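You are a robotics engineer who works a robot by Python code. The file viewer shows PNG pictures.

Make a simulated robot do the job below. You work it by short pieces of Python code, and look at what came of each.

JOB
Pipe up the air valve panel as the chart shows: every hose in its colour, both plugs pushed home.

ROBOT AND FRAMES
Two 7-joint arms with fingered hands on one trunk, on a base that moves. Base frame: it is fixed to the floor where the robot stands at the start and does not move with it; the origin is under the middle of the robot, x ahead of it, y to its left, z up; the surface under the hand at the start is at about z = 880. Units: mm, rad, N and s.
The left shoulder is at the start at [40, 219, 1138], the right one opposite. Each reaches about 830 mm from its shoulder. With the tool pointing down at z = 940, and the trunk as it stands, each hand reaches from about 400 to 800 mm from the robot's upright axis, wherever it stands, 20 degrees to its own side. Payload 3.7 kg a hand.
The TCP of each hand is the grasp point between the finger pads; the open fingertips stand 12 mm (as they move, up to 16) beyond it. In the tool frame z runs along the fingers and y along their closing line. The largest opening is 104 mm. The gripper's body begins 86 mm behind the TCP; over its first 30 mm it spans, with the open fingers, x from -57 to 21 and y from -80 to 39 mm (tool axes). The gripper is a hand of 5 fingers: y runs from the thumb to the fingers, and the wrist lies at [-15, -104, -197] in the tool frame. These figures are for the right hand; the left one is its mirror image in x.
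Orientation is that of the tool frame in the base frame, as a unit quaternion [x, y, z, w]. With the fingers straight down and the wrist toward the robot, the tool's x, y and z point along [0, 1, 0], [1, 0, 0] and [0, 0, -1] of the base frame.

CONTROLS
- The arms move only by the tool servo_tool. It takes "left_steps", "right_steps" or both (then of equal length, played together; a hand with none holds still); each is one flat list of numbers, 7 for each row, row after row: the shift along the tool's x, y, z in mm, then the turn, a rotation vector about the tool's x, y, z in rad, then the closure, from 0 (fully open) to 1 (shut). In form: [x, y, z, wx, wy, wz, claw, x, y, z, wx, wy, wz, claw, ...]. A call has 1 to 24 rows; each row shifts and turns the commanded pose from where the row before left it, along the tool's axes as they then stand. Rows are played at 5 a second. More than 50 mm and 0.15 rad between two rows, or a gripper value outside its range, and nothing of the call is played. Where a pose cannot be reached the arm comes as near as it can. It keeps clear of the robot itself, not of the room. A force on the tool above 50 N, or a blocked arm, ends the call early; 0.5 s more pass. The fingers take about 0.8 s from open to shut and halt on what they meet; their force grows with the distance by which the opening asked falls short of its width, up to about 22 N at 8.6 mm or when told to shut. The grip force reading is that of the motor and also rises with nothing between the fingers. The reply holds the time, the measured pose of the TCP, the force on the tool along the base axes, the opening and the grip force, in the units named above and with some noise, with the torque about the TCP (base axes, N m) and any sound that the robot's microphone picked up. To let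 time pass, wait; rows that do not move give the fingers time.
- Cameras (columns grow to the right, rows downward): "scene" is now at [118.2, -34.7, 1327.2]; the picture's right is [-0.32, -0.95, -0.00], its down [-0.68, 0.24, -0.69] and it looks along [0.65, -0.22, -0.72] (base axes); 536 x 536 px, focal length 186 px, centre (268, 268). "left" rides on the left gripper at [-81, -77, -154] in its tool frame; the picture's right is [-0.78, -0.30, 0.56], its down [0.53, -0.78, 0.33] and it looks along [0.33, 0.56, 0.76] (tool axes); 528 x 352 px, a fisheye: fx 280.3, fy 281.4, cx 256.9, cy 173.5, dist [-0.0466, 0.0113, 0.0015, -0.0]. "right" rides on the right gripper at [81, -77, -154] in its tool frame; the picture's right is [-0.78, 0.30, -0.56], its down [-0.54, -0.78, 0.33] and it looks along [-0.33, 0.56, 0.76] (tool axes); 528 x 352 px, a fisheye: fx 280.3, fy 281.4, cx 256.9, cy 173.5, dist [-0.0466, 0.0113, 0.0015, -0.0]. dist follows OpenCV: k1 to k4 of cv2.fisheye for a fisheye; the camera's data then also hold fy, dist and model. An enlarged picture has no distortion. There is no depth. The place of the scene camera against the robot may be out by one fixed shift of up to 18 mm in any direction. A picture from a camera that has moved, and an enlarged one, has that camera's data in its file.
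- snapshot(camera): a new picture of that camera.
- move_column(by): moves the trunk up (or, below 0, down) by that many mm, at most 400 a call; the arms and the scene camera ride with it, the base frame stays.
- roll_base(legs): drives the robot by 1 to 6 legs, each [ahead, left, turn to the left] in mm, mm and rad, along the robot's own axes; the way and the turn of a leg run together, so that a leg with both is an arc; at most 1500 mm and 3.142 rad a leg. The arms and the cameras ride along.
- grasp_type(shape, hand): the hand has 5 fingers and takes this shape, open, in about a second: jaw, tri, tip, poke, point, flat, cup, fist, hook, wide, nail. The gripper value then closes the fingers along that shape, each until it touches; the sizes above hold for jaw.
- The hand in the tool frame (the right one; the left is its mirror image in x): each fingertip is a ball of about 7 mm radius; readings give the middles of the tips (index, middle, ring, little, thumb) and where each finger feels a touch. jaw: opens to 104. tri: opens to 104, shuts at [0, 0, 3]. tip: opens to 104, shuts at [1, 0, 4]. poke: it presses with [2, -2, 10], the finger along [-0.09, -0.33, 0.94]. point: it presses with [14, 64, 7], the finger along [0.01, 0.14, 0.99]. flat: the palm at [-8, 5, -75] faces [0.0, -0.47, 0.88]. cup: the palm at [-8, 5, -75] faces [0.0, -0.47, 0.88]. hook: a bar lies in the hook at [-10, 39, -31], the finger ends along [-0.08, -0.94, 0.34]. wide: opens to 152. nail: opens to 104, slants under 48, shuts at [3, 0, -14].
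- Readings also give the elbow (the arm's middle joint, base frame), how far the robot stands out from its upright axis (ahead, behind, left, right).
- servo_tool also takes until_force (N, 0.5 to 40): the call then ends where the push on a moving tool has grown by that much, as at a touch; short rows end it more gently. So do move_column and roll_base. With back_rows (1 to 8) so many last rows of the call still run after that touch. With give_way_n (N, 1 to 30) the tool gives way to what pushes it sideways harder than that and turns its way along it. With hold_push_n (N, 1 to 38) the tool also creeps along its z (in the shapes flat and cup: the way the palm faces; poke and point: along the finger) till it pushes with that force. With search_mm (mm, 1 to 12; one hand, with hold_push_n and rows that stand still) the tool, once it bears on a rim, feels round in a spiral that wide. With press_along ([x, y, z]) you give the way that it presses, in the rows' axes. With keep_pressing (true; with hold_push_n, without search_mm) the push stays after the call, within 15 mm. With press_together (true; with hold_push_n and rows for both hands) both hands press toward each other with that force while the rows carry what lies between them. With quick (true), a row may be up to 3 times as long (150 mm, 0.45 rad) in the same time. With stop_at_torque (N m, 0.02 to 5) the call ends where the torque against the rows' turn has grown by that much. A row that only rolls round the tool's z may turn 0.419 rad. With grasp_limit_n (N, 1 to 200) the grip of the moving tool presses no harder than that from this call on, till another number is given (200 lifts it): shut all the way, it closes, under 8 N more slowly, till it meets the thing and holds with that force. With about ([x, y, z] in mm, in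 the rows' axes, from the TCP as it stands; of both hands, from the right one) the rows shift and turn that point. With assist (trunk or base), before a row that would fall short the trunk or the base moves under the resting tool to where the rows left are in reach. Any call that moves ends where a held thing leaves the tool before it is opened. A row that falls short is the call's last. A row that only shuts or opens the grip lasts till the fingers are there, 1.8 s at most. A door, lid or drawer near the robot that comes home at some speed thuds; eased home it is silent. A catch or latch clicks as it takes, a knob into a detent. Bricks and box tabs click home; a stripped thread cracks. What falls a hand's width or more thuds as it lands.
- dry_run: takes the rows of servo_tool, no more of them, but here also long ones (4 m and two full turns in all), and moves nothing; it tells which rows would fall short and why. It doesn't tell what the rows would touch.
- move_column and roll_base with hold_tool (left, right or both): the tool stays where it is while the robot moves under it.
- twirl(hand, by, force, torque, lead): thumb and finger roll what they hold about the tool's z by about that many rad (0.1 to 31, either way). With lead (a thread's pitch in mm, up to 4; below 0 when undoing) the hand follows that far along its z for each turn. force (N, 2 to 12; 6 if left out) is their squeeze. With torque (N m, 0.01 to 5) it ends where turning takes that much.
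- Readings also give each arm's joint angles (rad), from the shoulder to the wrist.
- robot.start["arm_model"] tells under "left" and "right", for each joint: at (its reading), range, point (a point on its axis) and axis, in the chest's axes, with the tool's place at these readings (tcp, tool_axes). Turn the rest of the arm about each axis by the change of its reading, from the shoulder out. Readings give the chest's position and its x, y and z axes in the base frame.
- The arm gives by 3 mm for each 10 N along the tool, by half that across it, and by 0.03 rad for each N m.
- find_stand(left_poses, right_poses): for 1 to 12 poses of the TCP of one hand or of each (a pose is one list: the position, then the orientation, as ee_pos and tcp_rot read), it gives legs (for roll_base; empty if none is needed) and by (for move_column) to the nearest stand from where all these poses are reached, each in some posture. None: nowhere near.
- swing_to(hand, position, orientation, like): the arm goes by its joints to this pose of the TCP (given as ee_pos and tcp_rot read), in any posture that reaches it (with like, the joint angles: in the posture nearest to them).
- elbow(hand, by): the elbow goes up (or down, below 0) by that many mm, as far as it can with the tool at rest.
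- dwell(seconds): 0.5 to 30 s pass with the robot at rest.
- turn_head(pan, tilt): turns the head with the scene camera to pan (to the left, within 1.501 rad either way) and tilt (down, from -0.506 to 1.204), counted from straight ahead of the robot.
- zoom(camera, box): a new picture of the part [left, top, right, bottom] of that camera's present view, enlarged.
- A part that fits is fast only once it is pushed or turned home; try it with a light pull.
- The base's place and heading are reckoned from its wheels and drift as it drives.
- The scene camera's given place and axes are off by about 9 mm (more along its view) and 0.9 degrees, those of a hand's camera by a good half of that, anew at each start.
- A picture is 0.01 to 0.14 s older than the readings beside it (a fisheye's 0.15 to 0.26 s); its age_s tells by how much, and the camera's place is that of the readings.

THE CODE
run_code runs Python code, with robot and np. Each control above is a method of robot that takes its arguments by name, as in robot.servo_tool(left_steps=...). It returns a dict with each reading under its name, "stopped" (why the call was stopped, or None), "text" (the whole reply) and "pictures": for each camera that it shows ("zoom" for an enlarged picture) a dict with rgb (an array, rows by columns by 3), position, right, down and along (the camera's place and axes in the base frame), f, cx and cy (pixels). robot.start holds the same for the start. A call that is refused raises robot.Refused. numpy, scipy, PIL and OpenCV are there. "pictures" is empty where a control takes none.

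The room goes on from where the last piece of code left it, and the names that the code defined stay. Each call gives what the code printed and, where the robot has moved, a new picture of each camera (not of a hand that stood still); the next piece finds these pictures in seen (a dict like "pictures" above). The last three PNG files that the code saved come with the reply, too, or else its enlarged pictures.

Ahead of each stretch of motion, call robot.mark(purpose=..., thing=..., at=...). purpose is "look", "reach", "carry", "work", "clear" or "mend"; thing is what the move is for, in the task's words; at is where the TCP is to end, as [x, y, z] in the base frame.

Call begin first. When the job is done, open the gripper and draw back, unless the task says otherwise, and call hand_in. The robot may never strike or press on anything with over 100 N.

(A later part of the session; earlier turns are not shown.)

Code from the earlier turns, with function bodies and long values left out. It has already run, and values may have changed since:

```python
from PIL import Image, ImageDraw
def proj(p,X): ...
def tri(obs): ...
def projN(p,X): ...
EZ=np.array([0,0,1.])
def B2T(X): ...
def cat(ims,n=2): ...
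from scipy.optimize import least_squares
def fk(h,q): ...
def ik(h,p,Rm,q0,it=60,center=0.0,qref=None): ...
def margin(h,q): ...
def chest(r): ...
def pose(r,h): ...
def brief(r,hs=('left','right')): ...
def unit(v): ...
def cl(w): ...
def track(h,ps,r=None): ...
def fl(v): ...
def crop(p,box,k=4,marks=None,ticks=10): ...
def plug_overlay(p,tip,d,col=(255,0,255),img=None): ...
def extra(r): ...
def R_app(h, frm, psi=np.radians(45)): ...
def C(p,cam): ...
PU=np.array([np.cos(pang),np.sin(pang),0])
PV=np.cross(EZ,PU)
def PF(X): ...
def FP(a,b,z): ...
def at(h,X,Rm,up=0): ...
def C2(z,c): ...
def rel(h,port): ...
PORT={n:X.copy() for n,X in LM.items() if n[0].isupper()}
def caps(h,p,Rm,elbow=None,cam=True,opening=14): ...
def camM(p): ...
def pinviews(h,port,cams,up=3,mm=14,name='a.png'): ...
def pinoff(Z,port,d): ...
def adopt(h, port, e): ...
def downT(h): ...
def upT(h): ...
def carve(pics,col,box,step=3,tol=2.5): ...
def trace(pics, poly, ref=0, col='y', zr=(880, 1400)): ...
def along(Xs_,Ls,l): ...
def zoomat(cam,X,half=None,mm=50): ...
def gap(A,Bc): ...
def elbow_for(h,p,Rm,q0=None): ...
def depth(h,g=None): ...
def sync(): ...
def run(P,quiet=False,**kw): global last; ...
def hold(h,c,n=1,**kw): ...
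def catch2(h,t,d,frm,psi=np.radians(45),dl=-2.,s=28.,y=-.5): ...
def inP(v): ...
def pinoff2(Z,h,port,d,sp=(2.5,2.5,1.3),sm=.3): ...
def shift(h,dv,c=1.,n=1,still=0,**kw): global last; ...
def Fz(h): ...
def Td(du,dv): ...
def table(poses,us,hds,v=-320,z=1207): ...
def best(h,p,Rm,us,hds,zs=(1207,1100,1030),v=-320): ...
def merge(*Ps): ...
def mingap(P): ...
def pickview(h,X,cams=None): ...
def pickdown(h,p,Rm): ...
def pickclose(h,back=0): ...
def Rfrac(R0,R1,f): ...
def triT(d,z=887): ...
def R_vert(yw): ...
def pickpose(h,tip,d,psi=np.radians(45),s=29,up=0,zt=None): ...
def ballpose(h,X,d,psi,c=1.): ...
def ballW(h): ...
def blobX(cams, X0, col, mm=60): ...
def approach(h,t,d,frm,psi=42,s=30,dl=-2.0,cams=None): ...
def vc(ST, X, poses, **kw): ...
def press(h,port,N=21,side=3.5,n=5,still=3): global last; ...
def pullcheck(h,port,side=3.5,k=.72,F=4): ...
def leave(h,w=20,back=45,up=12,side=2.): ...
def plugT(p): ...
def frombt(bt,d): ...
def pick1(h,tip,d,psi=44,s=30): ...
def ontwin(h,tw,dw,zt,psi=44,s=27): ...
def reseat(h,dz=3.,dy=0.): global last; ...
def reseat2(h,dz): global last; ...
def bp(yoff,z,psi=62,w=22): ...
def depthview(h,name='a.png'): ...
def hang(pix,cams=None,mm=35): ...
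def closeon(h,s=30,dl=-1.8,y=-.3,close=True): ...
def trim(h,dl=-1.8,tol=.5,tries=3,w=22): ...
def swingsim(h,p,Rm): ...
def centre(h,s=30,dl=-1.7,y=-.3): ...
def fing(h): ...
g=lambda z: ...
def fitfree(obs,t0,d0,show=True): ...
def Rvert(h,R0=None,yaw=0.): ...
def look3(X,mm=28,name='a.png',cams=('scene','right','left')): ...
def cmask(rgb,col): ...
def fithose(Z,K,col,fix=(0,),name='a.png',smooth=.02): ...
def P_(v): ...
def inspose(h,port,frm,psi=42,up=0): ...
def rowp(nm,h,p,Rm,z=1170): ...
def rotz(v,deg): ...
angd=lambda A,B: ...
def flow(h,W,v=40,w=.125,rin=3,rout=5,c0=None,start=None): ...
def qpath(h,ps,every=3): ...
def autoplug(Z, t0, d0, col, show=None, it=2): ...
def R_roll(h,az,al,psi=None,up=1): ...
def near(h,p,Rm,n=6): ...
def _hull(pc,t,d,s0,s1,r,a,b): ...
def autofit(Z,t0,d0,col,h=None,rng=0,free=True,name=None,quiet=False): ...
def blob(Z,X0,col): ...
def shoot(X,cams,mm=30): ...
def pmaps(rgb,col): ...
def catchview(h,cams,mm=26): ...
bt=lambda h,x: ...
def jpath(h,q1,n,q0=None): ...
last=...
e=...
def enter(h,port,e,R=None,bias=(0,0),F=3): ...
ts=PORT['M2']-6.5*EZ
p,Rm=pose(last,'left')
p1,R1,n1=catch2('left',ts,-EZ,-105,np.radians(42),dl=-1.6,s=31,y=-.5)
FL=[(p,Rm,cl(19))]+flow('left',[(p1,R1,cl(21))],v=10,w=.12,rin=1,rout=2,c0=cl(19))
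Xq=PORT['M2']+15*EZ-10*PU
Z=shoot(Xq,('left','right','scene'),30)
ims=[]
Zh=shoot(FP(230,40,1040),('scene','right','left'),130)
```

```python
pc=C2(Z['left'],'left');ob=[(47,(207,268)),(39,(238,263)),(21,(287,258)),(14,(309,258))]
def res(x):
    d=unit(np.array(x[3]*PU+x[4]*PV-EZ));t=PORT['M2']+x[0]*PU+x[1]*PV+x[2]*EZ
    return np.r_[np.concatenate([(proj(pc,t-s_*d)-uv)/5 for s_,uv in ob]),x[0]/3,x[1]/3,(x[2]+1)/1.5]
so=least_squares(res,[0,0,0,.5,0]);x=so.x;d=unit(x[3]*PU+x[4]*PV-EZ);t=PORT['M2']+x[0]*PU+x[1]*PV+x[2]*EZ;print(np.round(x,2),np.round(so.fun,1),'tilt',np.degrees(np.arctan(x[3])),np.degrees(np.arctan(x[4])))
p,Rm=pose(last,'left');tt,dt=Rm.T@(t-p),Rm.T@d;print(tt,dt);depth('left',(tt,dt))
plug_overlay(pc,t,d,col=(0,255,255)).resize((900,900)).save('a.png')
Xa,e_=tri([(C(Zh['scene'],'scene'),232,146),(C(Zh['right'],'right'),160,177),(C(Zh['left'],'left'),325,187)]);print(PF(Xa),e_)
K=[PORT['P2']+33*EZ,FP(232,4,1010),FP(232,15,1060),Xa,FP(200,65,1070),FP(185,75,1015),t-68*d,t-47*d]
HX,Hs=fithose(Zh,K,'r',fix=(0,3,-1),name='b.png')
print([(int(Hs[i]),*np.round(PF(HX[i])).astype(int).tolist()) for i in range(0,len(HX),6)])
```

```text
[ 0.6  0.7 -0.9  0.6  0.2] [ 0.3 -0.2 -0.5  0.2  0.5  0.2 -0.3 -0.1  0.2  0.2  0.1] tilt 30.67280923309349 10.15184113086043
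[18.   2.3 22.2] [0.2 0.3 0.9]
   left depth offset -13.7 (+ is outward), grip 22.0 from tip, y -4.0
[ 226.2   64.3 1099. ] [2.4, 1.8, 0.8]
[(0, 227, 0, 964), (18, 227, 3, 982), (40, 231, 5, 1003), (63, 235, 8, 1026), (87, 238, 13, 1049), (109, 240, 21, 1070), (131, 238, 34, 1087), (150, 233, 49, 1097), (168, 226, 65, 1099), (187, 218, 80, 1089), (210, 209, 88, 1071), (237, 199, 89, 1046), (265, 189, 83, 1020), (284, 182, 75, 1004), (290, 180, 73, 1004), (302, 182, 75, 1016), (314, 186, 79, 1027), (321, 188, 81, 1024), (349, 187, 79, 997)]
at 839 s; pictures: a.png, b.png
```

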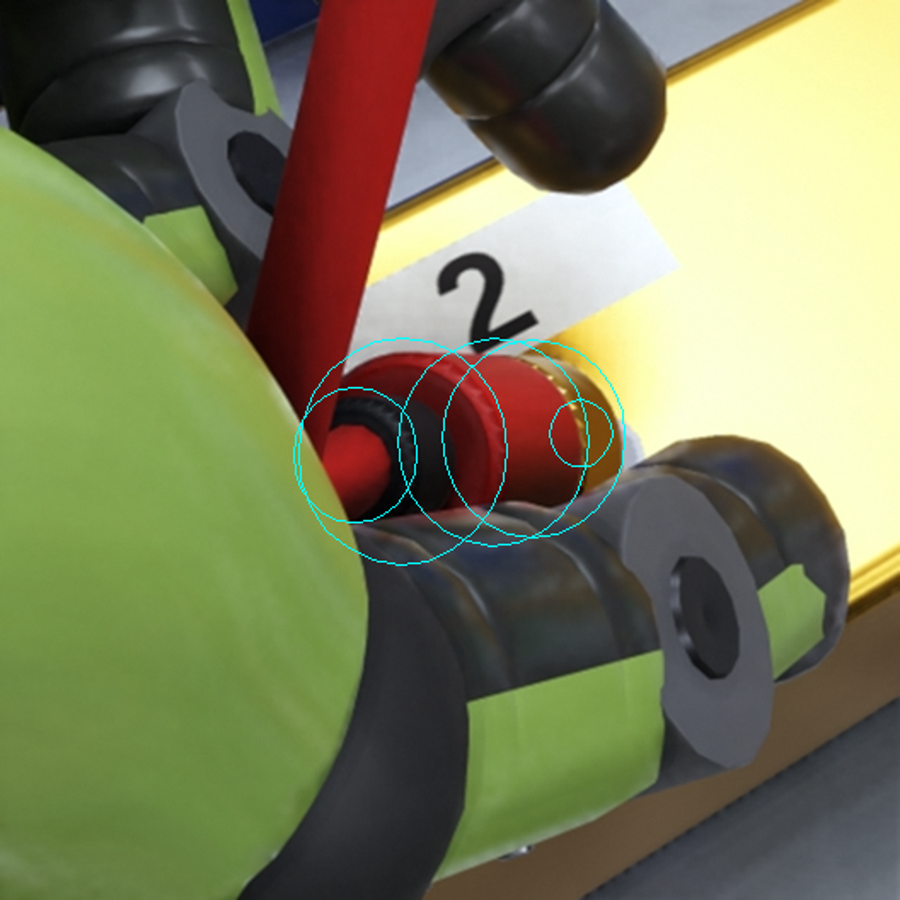

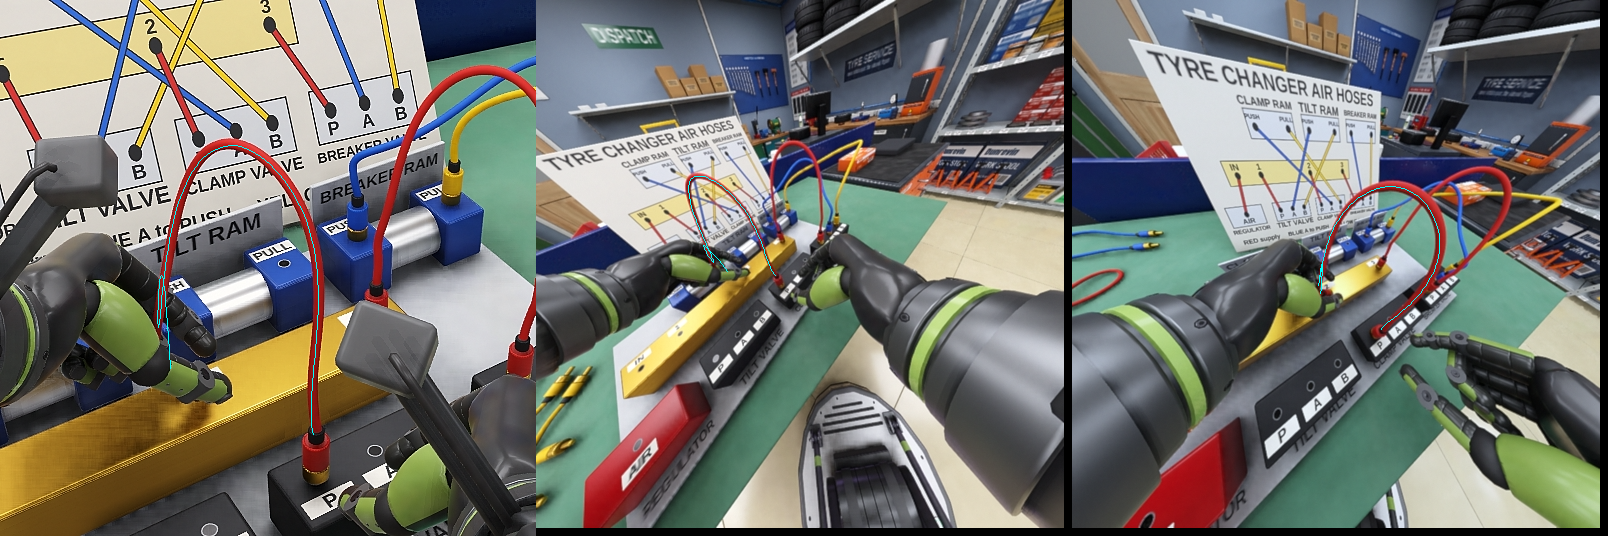

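```python
i=int(np.argmin(abs(Hs-152)));Xc=HX[i];tg=unit(HX[i+2]-HX[i-2]);RR=R_app('right',24,np.radians(42));print(PF(Xc),RR.T@tg)
pc_=Xc+16*RR[:,2];pr,Rr=pose(last,'right')
FR=flow('right',[(pr+70*EZ-25*PV,Rr,cl(28)),(pc_-45*RR[:,2],RR,cl(36)),(pc_,RR,cl(36))],v=32,rin=2,rout=3)
P={'right':FR};track('right',FR);mingap(P)
print(min(np.min([np.linalg.norm(HX[:i-10]-x,axis=1).min()-r_ for a_,b_,r_ in caps('right',p_,R_,opening=32) for x in np.linspace(a_,b_,5)]) for p_,R_,_ in FR))
robot.mark(purpose='mend',thing='red hose for M2',at=fl(pc_))
run(P)
Z=look3(Xc,mm=60)
X2,s2=fithose(Z,[HX[j] for j in (i-16,i-8,i,i+8,i+16)],'r',fix=(),name='b.png')
p,Rm=pose(last,'right');print(np.round((X2[::8]-p)@Rm).tolist())
```

```text
[ 232.6   49.2 1097.3] [0.9 0.1 0.4]
  track right end [ 1.49  0.07 -1.31  1.67  0.64 -1.47  2.15] min margin 0.27 maxerr 0.0
  min hand gap 29 at row 10
23.690324781648783
   right err [-1.9 -0.8  1.1] rot 0.007
[[-43.0, -24.0, -18.0], [-27.0, -10.0, -4.0], [-18.0, -15.0, -5.0], [-12.0, -28.0, -12.0], [-11.0, -38.0, -18.0], [-11.0, -34.0, -15.0], [-12.0, -22.0, -3.0], [-10.0, -12.0, 12.0], [-3.0, -18.0, 25.0]]
at 842 s; pictures: scene, right, a.png, b.png
```

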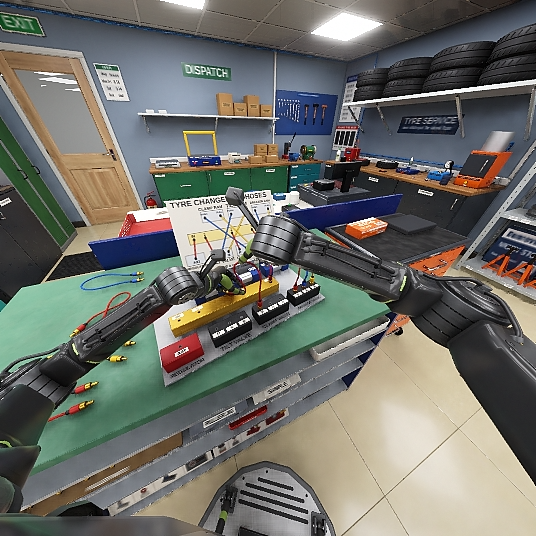

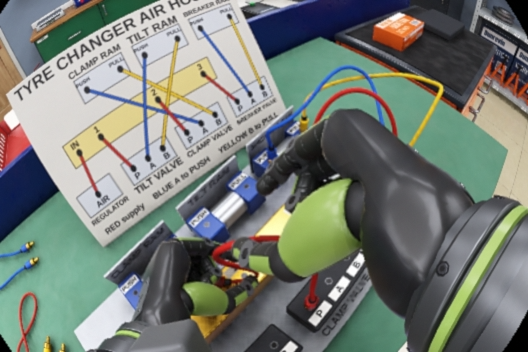

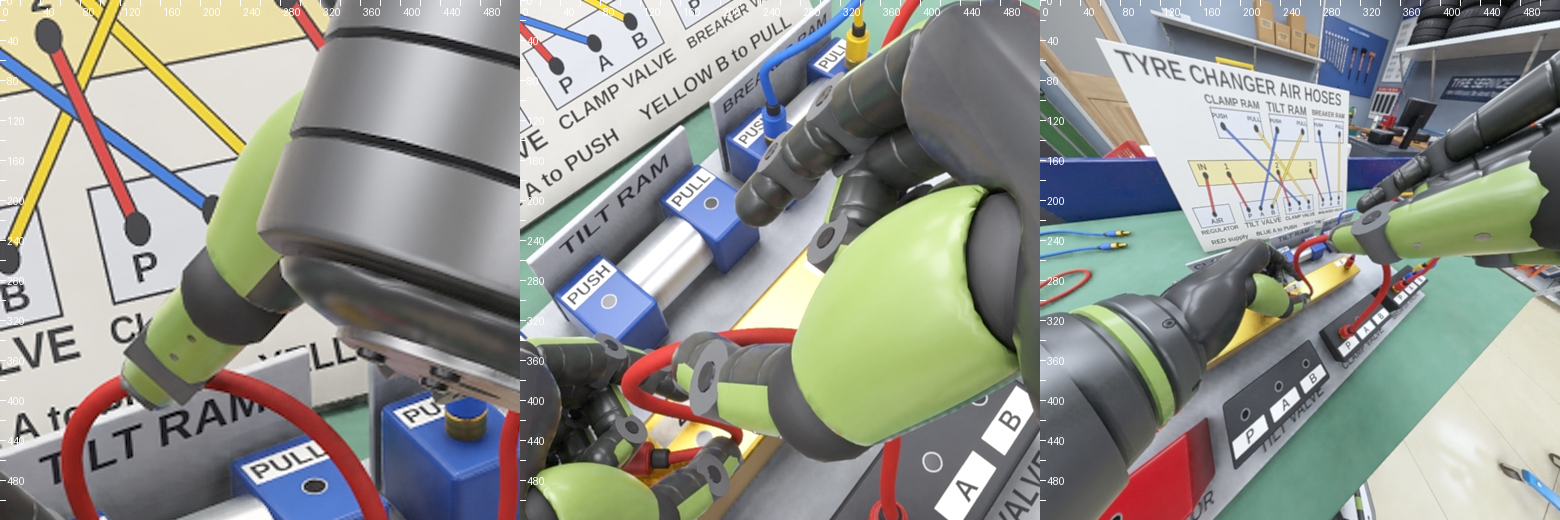

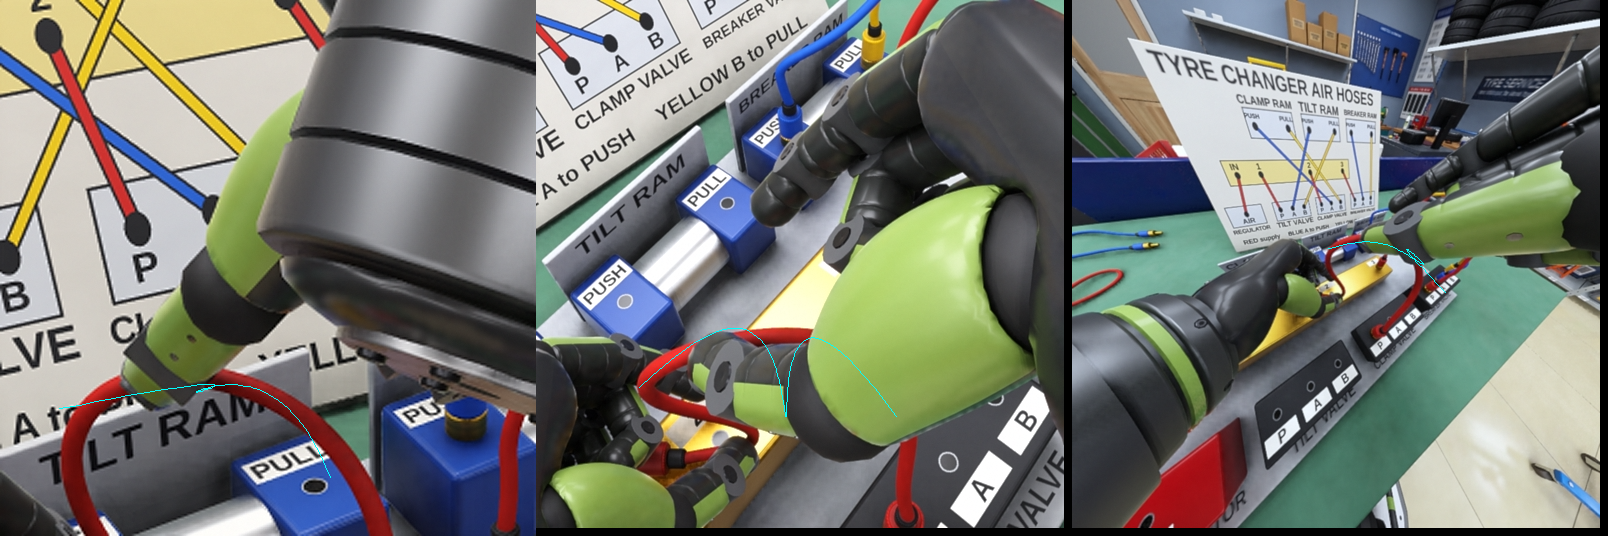

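```python
Zp=look3(PORT['M2']+15*EZ-10*PU,mm=50,name='a.png')
Zh=shoot(FP(225,50,1020),('scene','right','left'),110);cat([crop(g(z),(0,0,520,520),1,ticks=20) for z in Zh.values()],3).save('b.png');fing('left')
```

```text
left tips [-0.6, 17.1, 4.0]  [0.8, -17.6, 2.4] touch None w 18.2 ff 0.0 F [-0.4, 0.5, 1.1]
at 842 s; pictures: a.png, b.png
```

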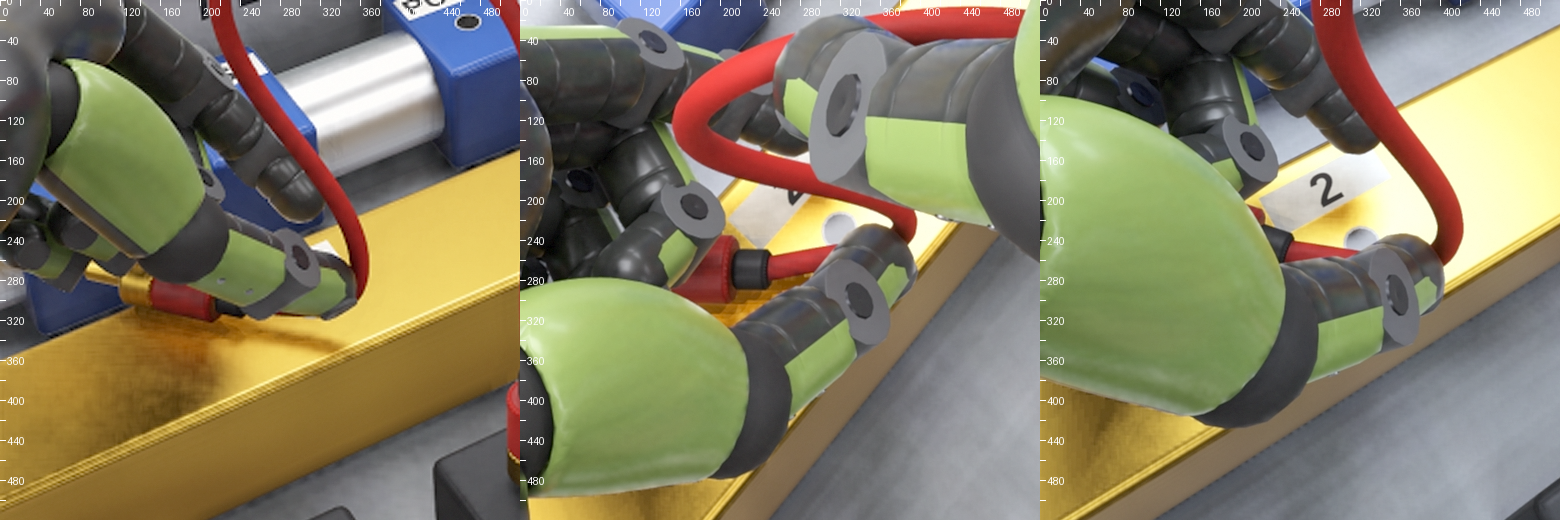

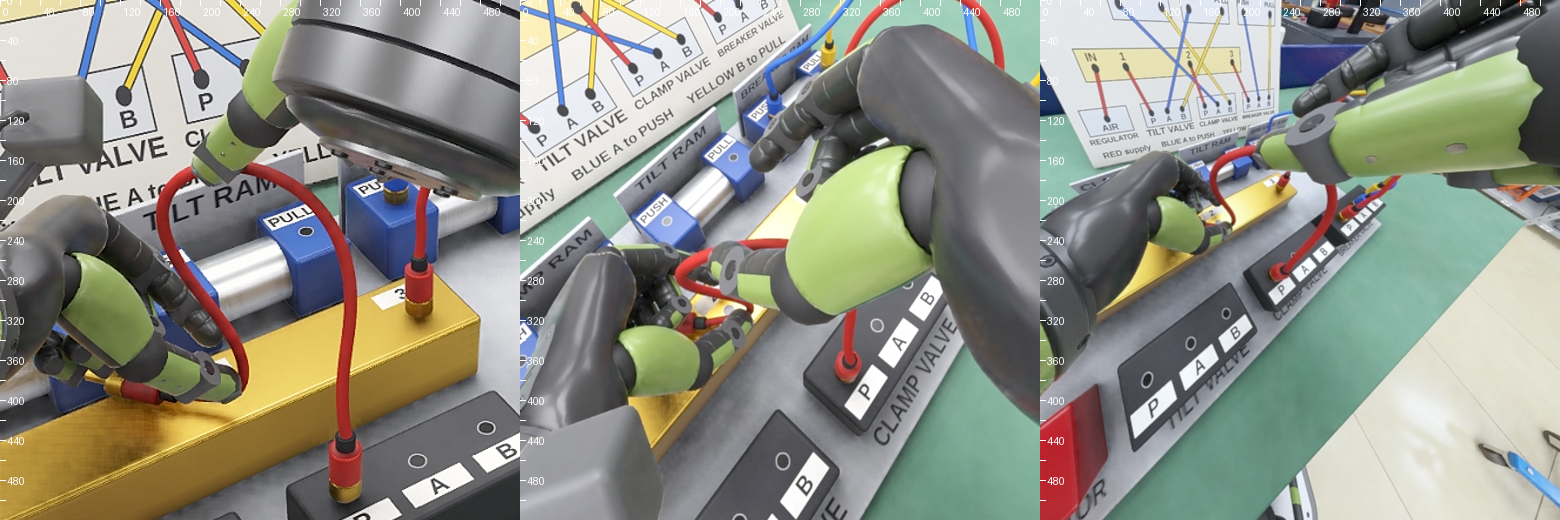

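```python
Xa,e_=tri([(C(Zh['scene'],'scene'),225,167),(C(Zh['right'],'right'),205,248),(C(Zh['left'],'left'),205,152)]);print(PF(Xa),e_)
Xk,e_=tri([(C(Zh['scene'],'scene'),243,378),(C(Zh['right'],'right'),232,308),(C(Zh['left'],'left'),192,218)]);print(PF(Xk),e_)
K=[PORT['P2']+33*EZ,FP(232,2,1005),FP(236,10,1045),Xa,FP(208,75,1050),FP(208,78,1000),Xk]
HX,Hs=fithose(Zh,K,'r',fix=(0,-1),name='b.png',smooth=.06)
print([(int(Hs[i]),*np.round(PF(HX[i])).astype(int).tolist()) for i in range(0,len(HX),6)])
p,Rm=pose(last,'right');print([(int(Hs[i]),*np.round((HX[i]-p)@Rm).astype(int).tolist()) for i in range(30,70,4)])
```

```text
[ 208.6   63.2 1067.2] [4.5, 3.4, 5.1]
[216.3  68.  951.3] [1.8, 3.4, 5.0]
[(0, 227, 0, 964), (14, 223, 3, 950), (25, 225, 4, 962), (52, 231, 5, 988), (85, 236, 9, 1021), (116, 236, 17, 1050), (142, 227, 32, 1068), (165, 213, 50, 1073), (187, 200, 66, 1068), (203, 192, 74, 1057), (217, 190, 75, 1044), (228, 191, 73, 1033), (237, 193, 70, 1025), (246, 196, 67, 1018), (258, 201, 64, 1007), (278, 207, 64, 988), (309, 215, 67, 958)]
[(116, -55, -8, -1), (134, -38, -9, -4), (150, -23, -11, 0), (165, -10, -15, 8), (180, -1, -19, 20), (193, 3, -23, 31), (203, 2, -25, 41), (212, -3, -26, 49), (221, -9, -26, 55), (228, -15, -26, 59)]
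at 842 s; pictures: b.png
```

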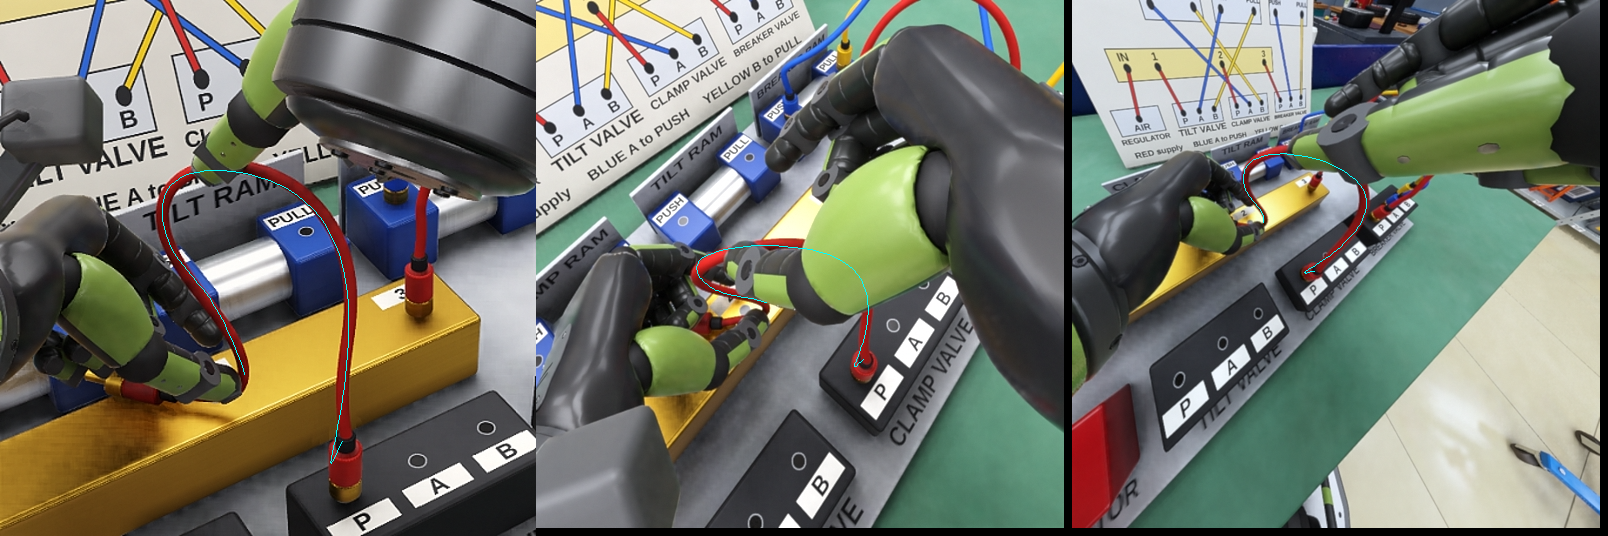

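```python
Xl=FP(201,66,1003);RLc=R_app('left',-105,np.radians(78));pl,Rl=pose(last,'left');pc_=Xl+16*RLc[:,2]
pr,Rr=pose(last,'right')
WL=[(pl-22*PU+4*PV+16*EZ,Rfrac(Rl,RLc,.15),cl(28)),(pc_-50*RLc[:,2]-3*EZ,Rfrac(Rl,RLc,.8),cl(36)),(pc_,RLc,cl(36))]
FL=flow('left',WL,v=22,rin=1,rout=2);RR=R_app('right',32,np.radians(65))
FR=flow('right',[(pr-25*Rr[:,2]+10*PU,Rr,cl(36)),(FP(255,-20,1122),RR,cl(36))],v=20,rin=1,rout=2)
P=merge({'left':FL},{'right':FR});mingap(P);track('left',P['left']);track('right',P['right'])
print([int(min(min(a_[2],b_[2])-r_ for a_,b_,r_ in caps('left',p_,R_,opening=32))) for p_,R_,_ in FL])
```

```text
min hand gap 46 at row 0
  track left end [ 0.12  0.65 -0.19  2.12  0.57 -0.6   1.6 ] min margin 0.31 maxerr 0.0
  track right end [ 1.16  0.43 -1.05  2.12  0.47 -1.21  2.17] min margin 0.39 maxerr 0.0
[953, 964, 974, 976, 975, 971, 966, 960, 957]
at 842 s; pictures: none, as the robot has not moved
```

```python
robot.mark(purpose='mend',thing='red hose for M2',at=fl(pc_))
run(P);fing('left')
Zh=shoot(FP(210,55,1010),('scene','right','left'),90);cat([crop(g(z),(0,0,520,520),1,ticks=20) for z in Zh.values()],3).save('a.png')
K=[FP(236,9,1021),FP(227,32,1068),FP(205,60,1070),FP(194,72,1030),FP(203,65,995),Xk]
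HX,Hs=fithose(Zh,K,'r',fix=(),name='b.png',smooth=.06)
p,Rm=pose(last,'left');print([np.round((HX[i]-p)@Rm).astype(int).tolist() for i in range(36,84,5)])
```

```text
>> ['the left forearm leant on something, up to 20 N', 'stops so far: 1', 'stopped in row 9 (left hand): the arm was blocked (forearm on something outside); the commanded pose is now the measured one']
   left err [-11.7   2.6   0.7] rot 0.018
   right err [-0.5  5.  -1.6] rot 0.025
  left tips [-0.4, 25.2, 4.3]  [-0.4, -25.6, 3.1] touch None w 33.7 ff 0.0 F [0.8, -0.5, 0.5]
[[-48, -9, -45], [-39, -6, -45], [-31, -3, -42], [-25, 0, -39], [-20, 2, -36], [-17, 3, -35], [-14, 4, -33], [-11, 5, -32], [-9, 6, -30], [-5, 7, -27]]
at 845 s; pictures: scene, right, left, a.png, b.png
```

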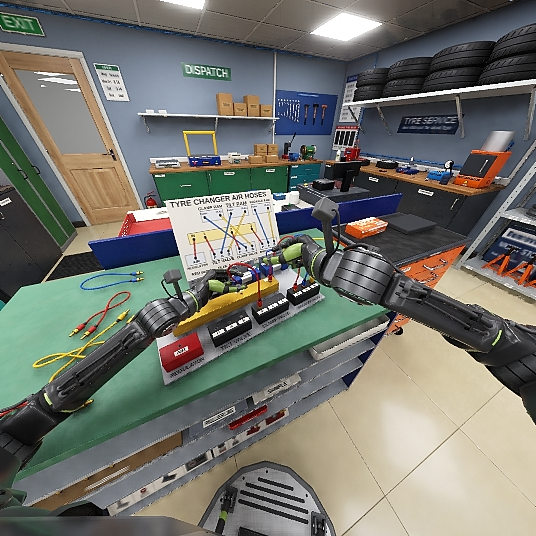

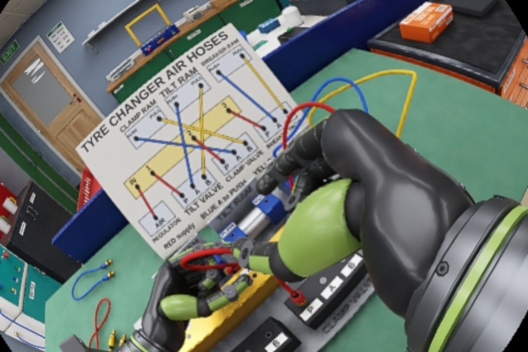

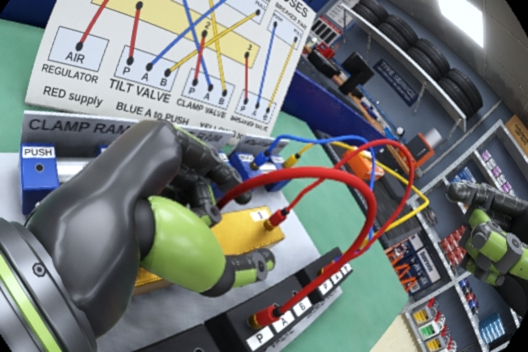

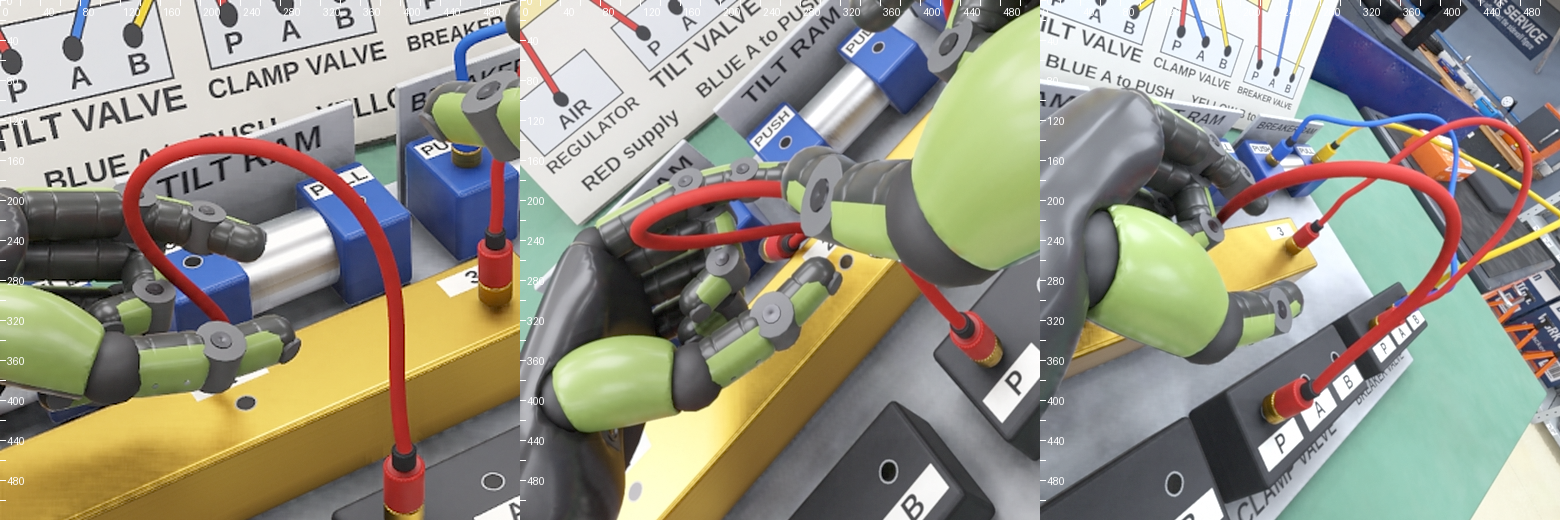

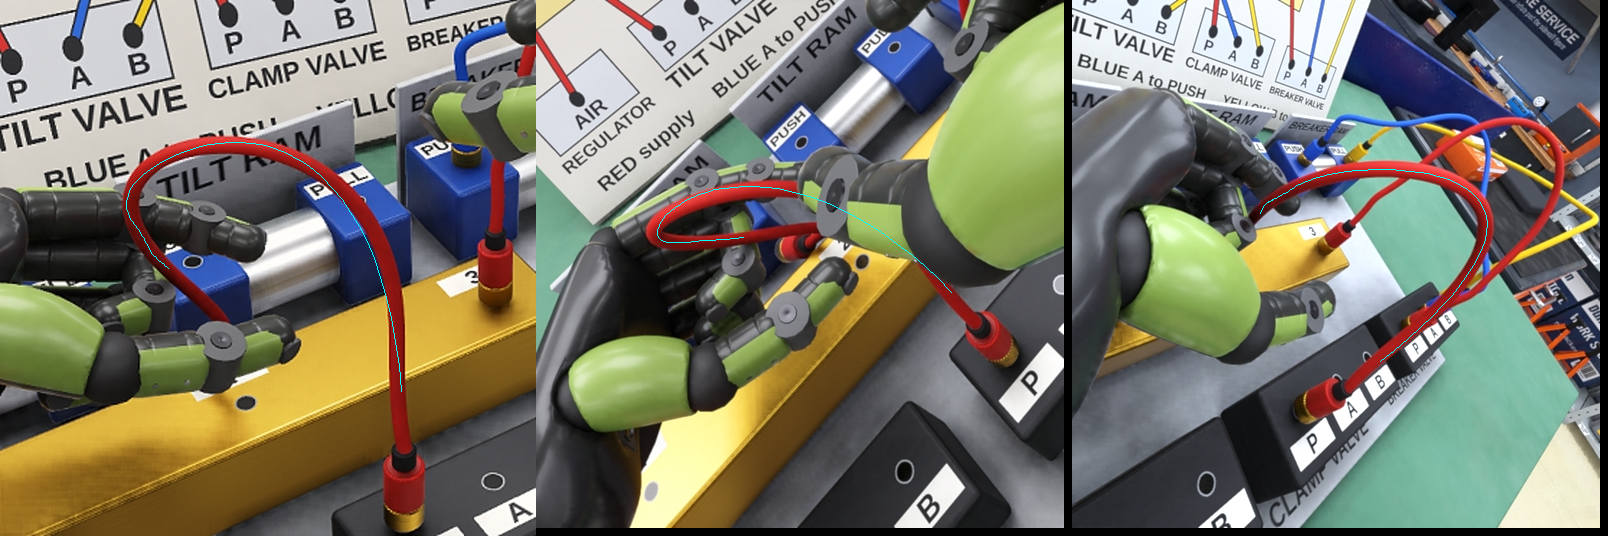

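```python
brief(last);p,Rm=pose(last,'left');el=np.array(last['left_elbow']);wr=p+Rm@np.array([15,-104,-197]);print('elbow',B2T(el),'wrist',B2T(wr))
print(last['text'][:600])
z=zoomat('scene',(el+wr)/2,mm=200);Image.fromarray(z['rgb']).resize((900,900)).save('a.png')
```

```text
t 844.7 stopped stopped in row 9 (left hand): the arm was blocked (forearm on something outside); the commanded pose is now the measured one base T [ 542.9 -321. ] hd 54.8 chest z 1167.5
  left T [ 691.2  201.8 1000.4] F [0.8, -0.5, 0.5] w 33.7 ff 0.0 q [ 0.13  0.83 -0.28  2.14  0.48 -0.51  1.82]
  right T [ 752.5  130.5 1120.4] F [1.3, -0.4, -0.4] w 33.9 ff 0.0 q [ 1.27  0.44 -1.15  2.1   0.5  -1.21  2.24]
elbow [223.7   7.6 953.5] wrist [ 484.8  121.4 1028.3]
t: 844.7
left_ee_pos: [1051.0, -390.7, 1001.2]
left_tcp_rot: [0.131, 0.77, -0.097, 0.617]
left_ft_force: [0.8, -0.5, 0.5]
left_torque: [0.03, 0.01, 0.0]
left_grip_width: 33.7
left_finger_force: 0.0
left_shape: tip
left_fingertips: [[-0.4, 25.2, 4.3], [8.2, -3.5, -47.7], [24.8, -7.7, -54.7], [37.1, -8.0, -62.4], [-0.4, -25.6, 3.1]]
left_joint angles: [0.133, 0.834, -0.276, 2.138, 0.48, -0.51, 1.822]
left_elbow: [553.0, -483.9, 953.5]
right_ee_pos: [1096.1, -474.5, 1121.2]
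right_tcp_rot: [0.439, 0.729, 0.27, -0.451]
right_ft_force: [1.3, -0.4, -0.4]
right_torque: [0.0, 0.0, -0.01]
right_grip_wid
at 845 s; pictures: a.png
```

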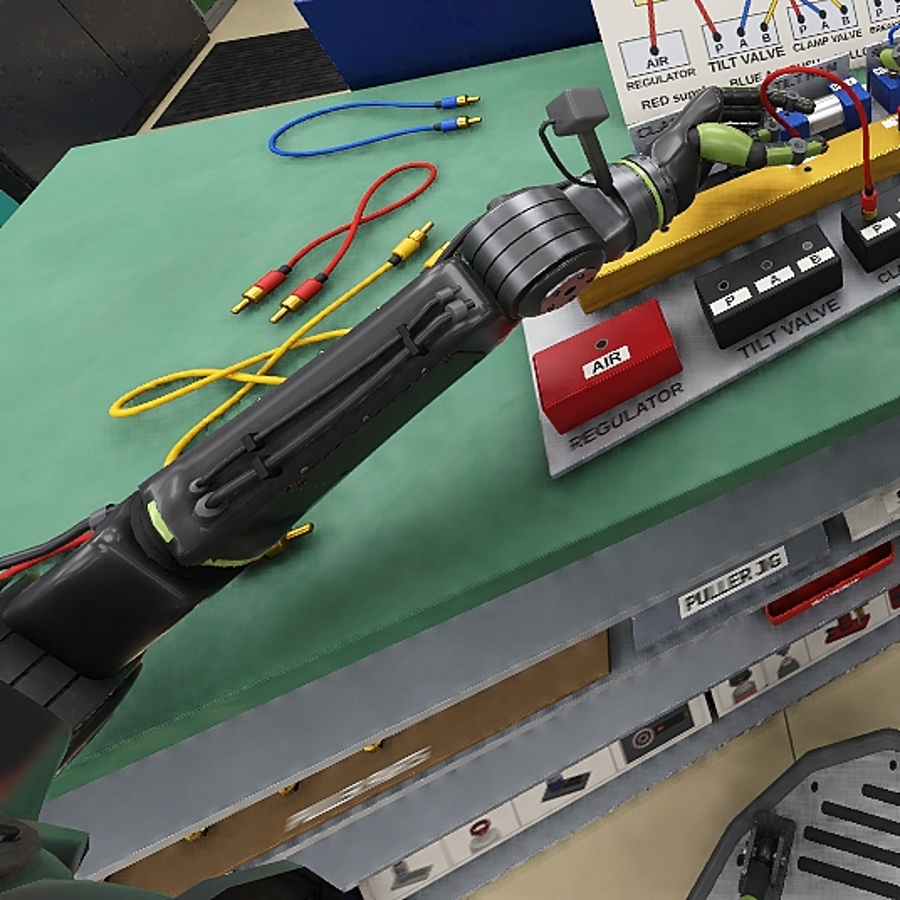

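```python
def track(h,ps,r=None):
    r=r or last;c,Cm=chest(r);q=np.array(r[h+'_joint angles']);mm=9;me=0;ez=9999
    for p,Rm,_ in ps:
        q,e,er=ik(h,Cm.T@(p-c),Cm.T@Rm,q,it=14,center=.03);mm=min(mm,margin(h,q));me=max(me,e);el=B2T(c+Cm@fk(h,q)[2][3])
        if el[1]>-70: ez=min(ez,el[2])
    print('  track',h,'end',np.array2string(q,precision=2),'min margin %.2f maxerr %.1f elbow over table z %.0f'%(mm,me,ez));return q
robot.mark(purpose='mend',thing='left elbow too low',at=fl(pose(last,'left')[0]))
last=robot.elbow(hand='left',by=70);print(extra(last));sync();print(B2T(np.array(last['left_elbow'])))
p,Rm=pose(last,'left');RL2=R_app('left',-105,np.radians(74));p2=FP(196,84,1058)
robot.mark(purpose='mend',thing='red hose for M2',at=fl(p2))
run({'left':[(p-4*Rm[:,2],Rm,cl(16)),(p-6*Rm[:,2],Rm,cl(.5))]},grasp_limit_n=3);fing('left')
run({'left':flow('left',[(p2,RL2,cl(.5))],v=16,rin=2,rout=3)});fing('left');print(B2T(np.array(last['left_elbow'])))
Zh=shoot(FP(205,55,1040),('scene','right','left'),110);cat([crop(g(z),(0,0,520,520),1,ticks=20) for z in Zh.values()],3).save('a.png')
```

```text
['stops so far: 1']
[ 200.2   51.1 1020.4]
  >> ['stops so far: 1']
   left err [ 0.4  0.7 -0.1] rot 0.001
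  left tips [0.2, 13.4, 4.9]  [0.0, -17.2, 2.8] touch None w 13.1 ff 0.1 F [0.0, -0.4, -0.7]
  >> ['stops so far: 1']
   left err [0.1 0.5 1.1] rot 0.006
  left tips [-1.6, 4.8, 4.1]  [0.7, -5.7, 4.0] touch None w 0.0 ff 2.5 F [0.7, -0.2, -0.4]
[ 189.    72.3 1076.6]
at 849 s; pictures: scene, left, a.png
```

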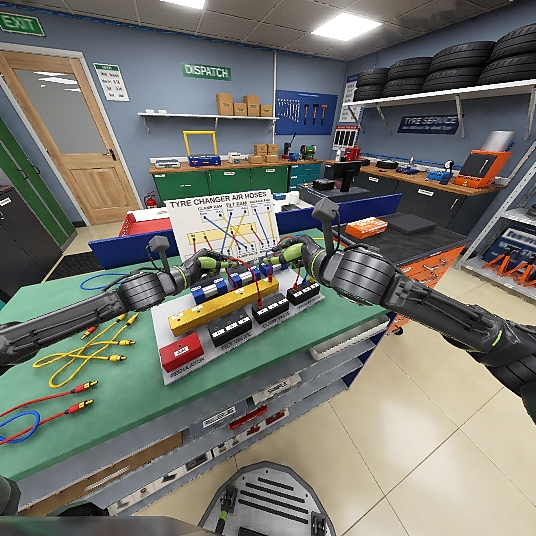

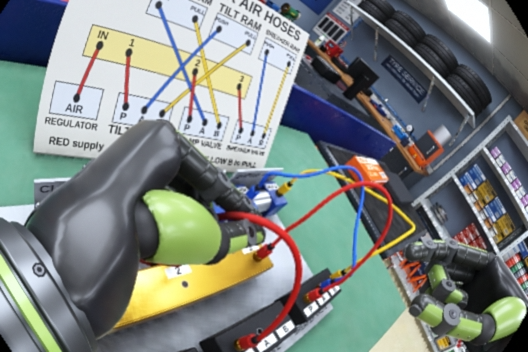

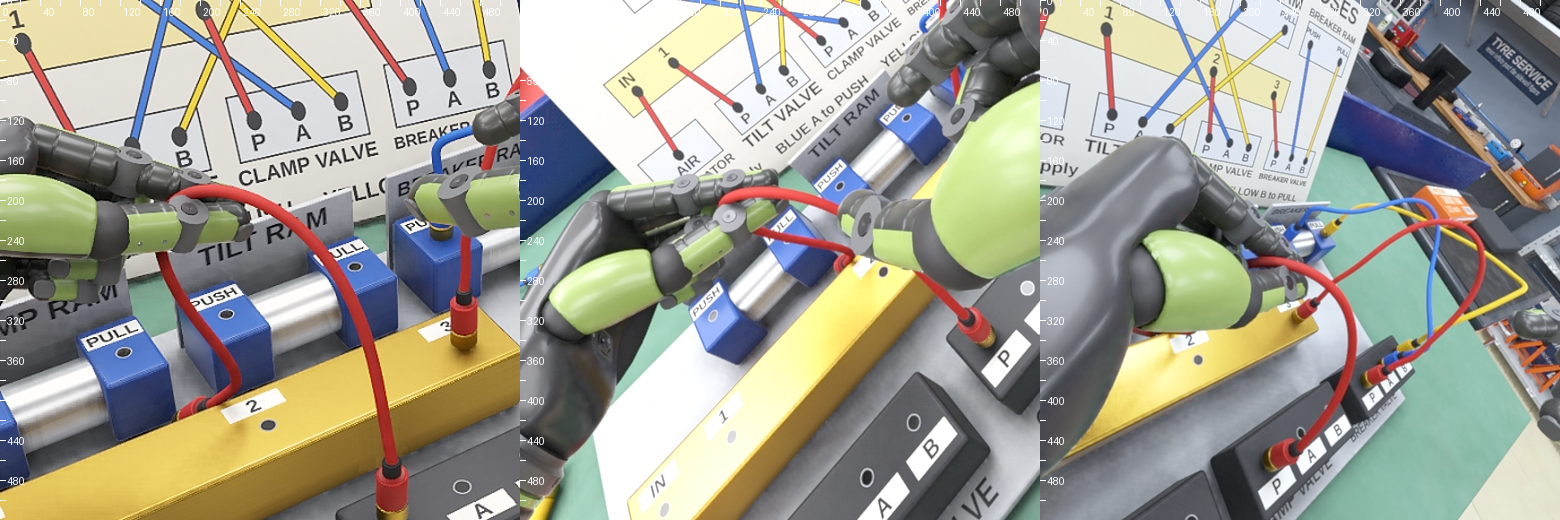

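```python
_extra=extra
def extra(r): return [e for e in _extra(r) if not e.startswith('stops so far')]
p,Rm=pose(last,'left');p2=FP(196,52,1112)
pr,Rr=pose(last,'right')
FL=flow('left',[(FP(196,80,1088),Rm,cl(.5)),(p2,Rm,cl(.5))],v=14,rin=2,rout=4);FR=flow('right',[(pr+25*PU-20*PV,Rr,cl(36))],v=14);P=merge({'left':FL},{'right':FR});mingap(P)
robot.mark(purpose='mend',thing='red hose for M2',at=fl(p2))
run(P);fing('left');last=robot.dwell(seconds=1.5);sync()
Zh=shoot(FP(195,55,1035),('scene','right','left'),100);cat([crop(g(z),(0,0,520,520),1,ticks=20) for z in Zh.values()],3).save('a.png')
```

```text
min hand gap 90 at row 7
   left err [ 1.8 -0.3 -0.6] rot 0.004
   right err [ 1.4 -0.8  0.5] rot 0.002
  left tips [-2.0, 3.4, 3.6]  [6.0, -6.3, 2.9] touch None w 0.0 ff 3.4 F [1.2, -2.4, -7.8]
at 855 s; pictures: scene, right, left, a.png
```

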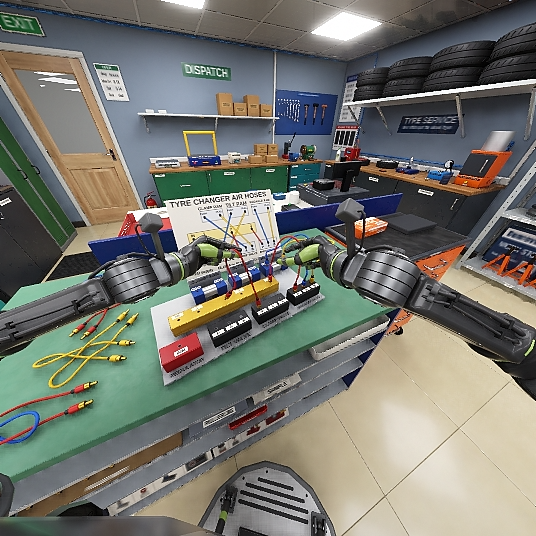

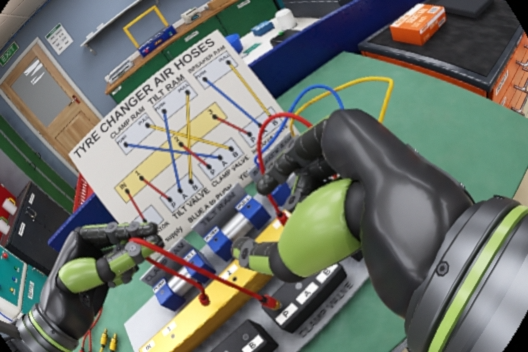

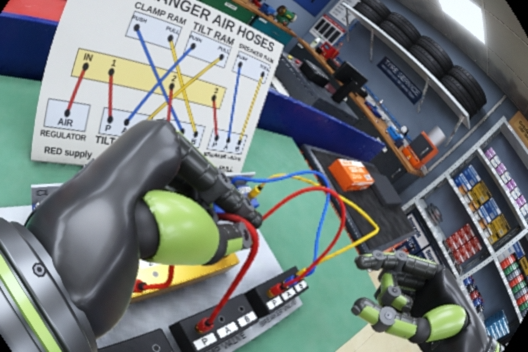

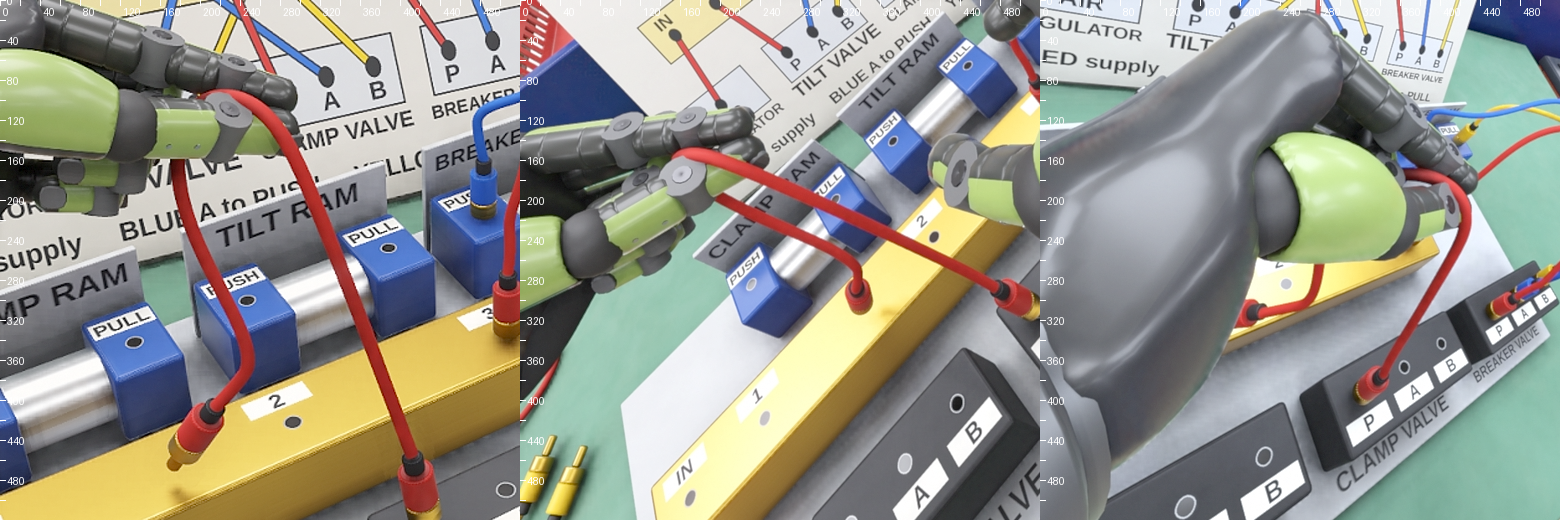

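```python
robot.mark(purpose='mend',thing='red hose for M2',at=fl(pose(last,'left')[0]-6*EZ))
shift('left',-5*EZ-8*PV+3*PU,c=cl(.5),n=2,still=1);fing('left')
X,_=tri([(C(Zh['scene'],'scene'),197,435),(C(Zh['right'],'right'),339,298)]);print(PF(X),_)
Z=look3(X-5*EZ-6*PV,mm=35)
```

```text
left tips [-2.0, 3.4, 3.6]  [5.2, -4.7, 3.2] touch None w 0.0 ff 3.5 F [0.5, 0.1, -1.2]
[160.1  67.1 961. ] [0.2, 0.2]
at 858 s; pictures: scene, left, a.png
```

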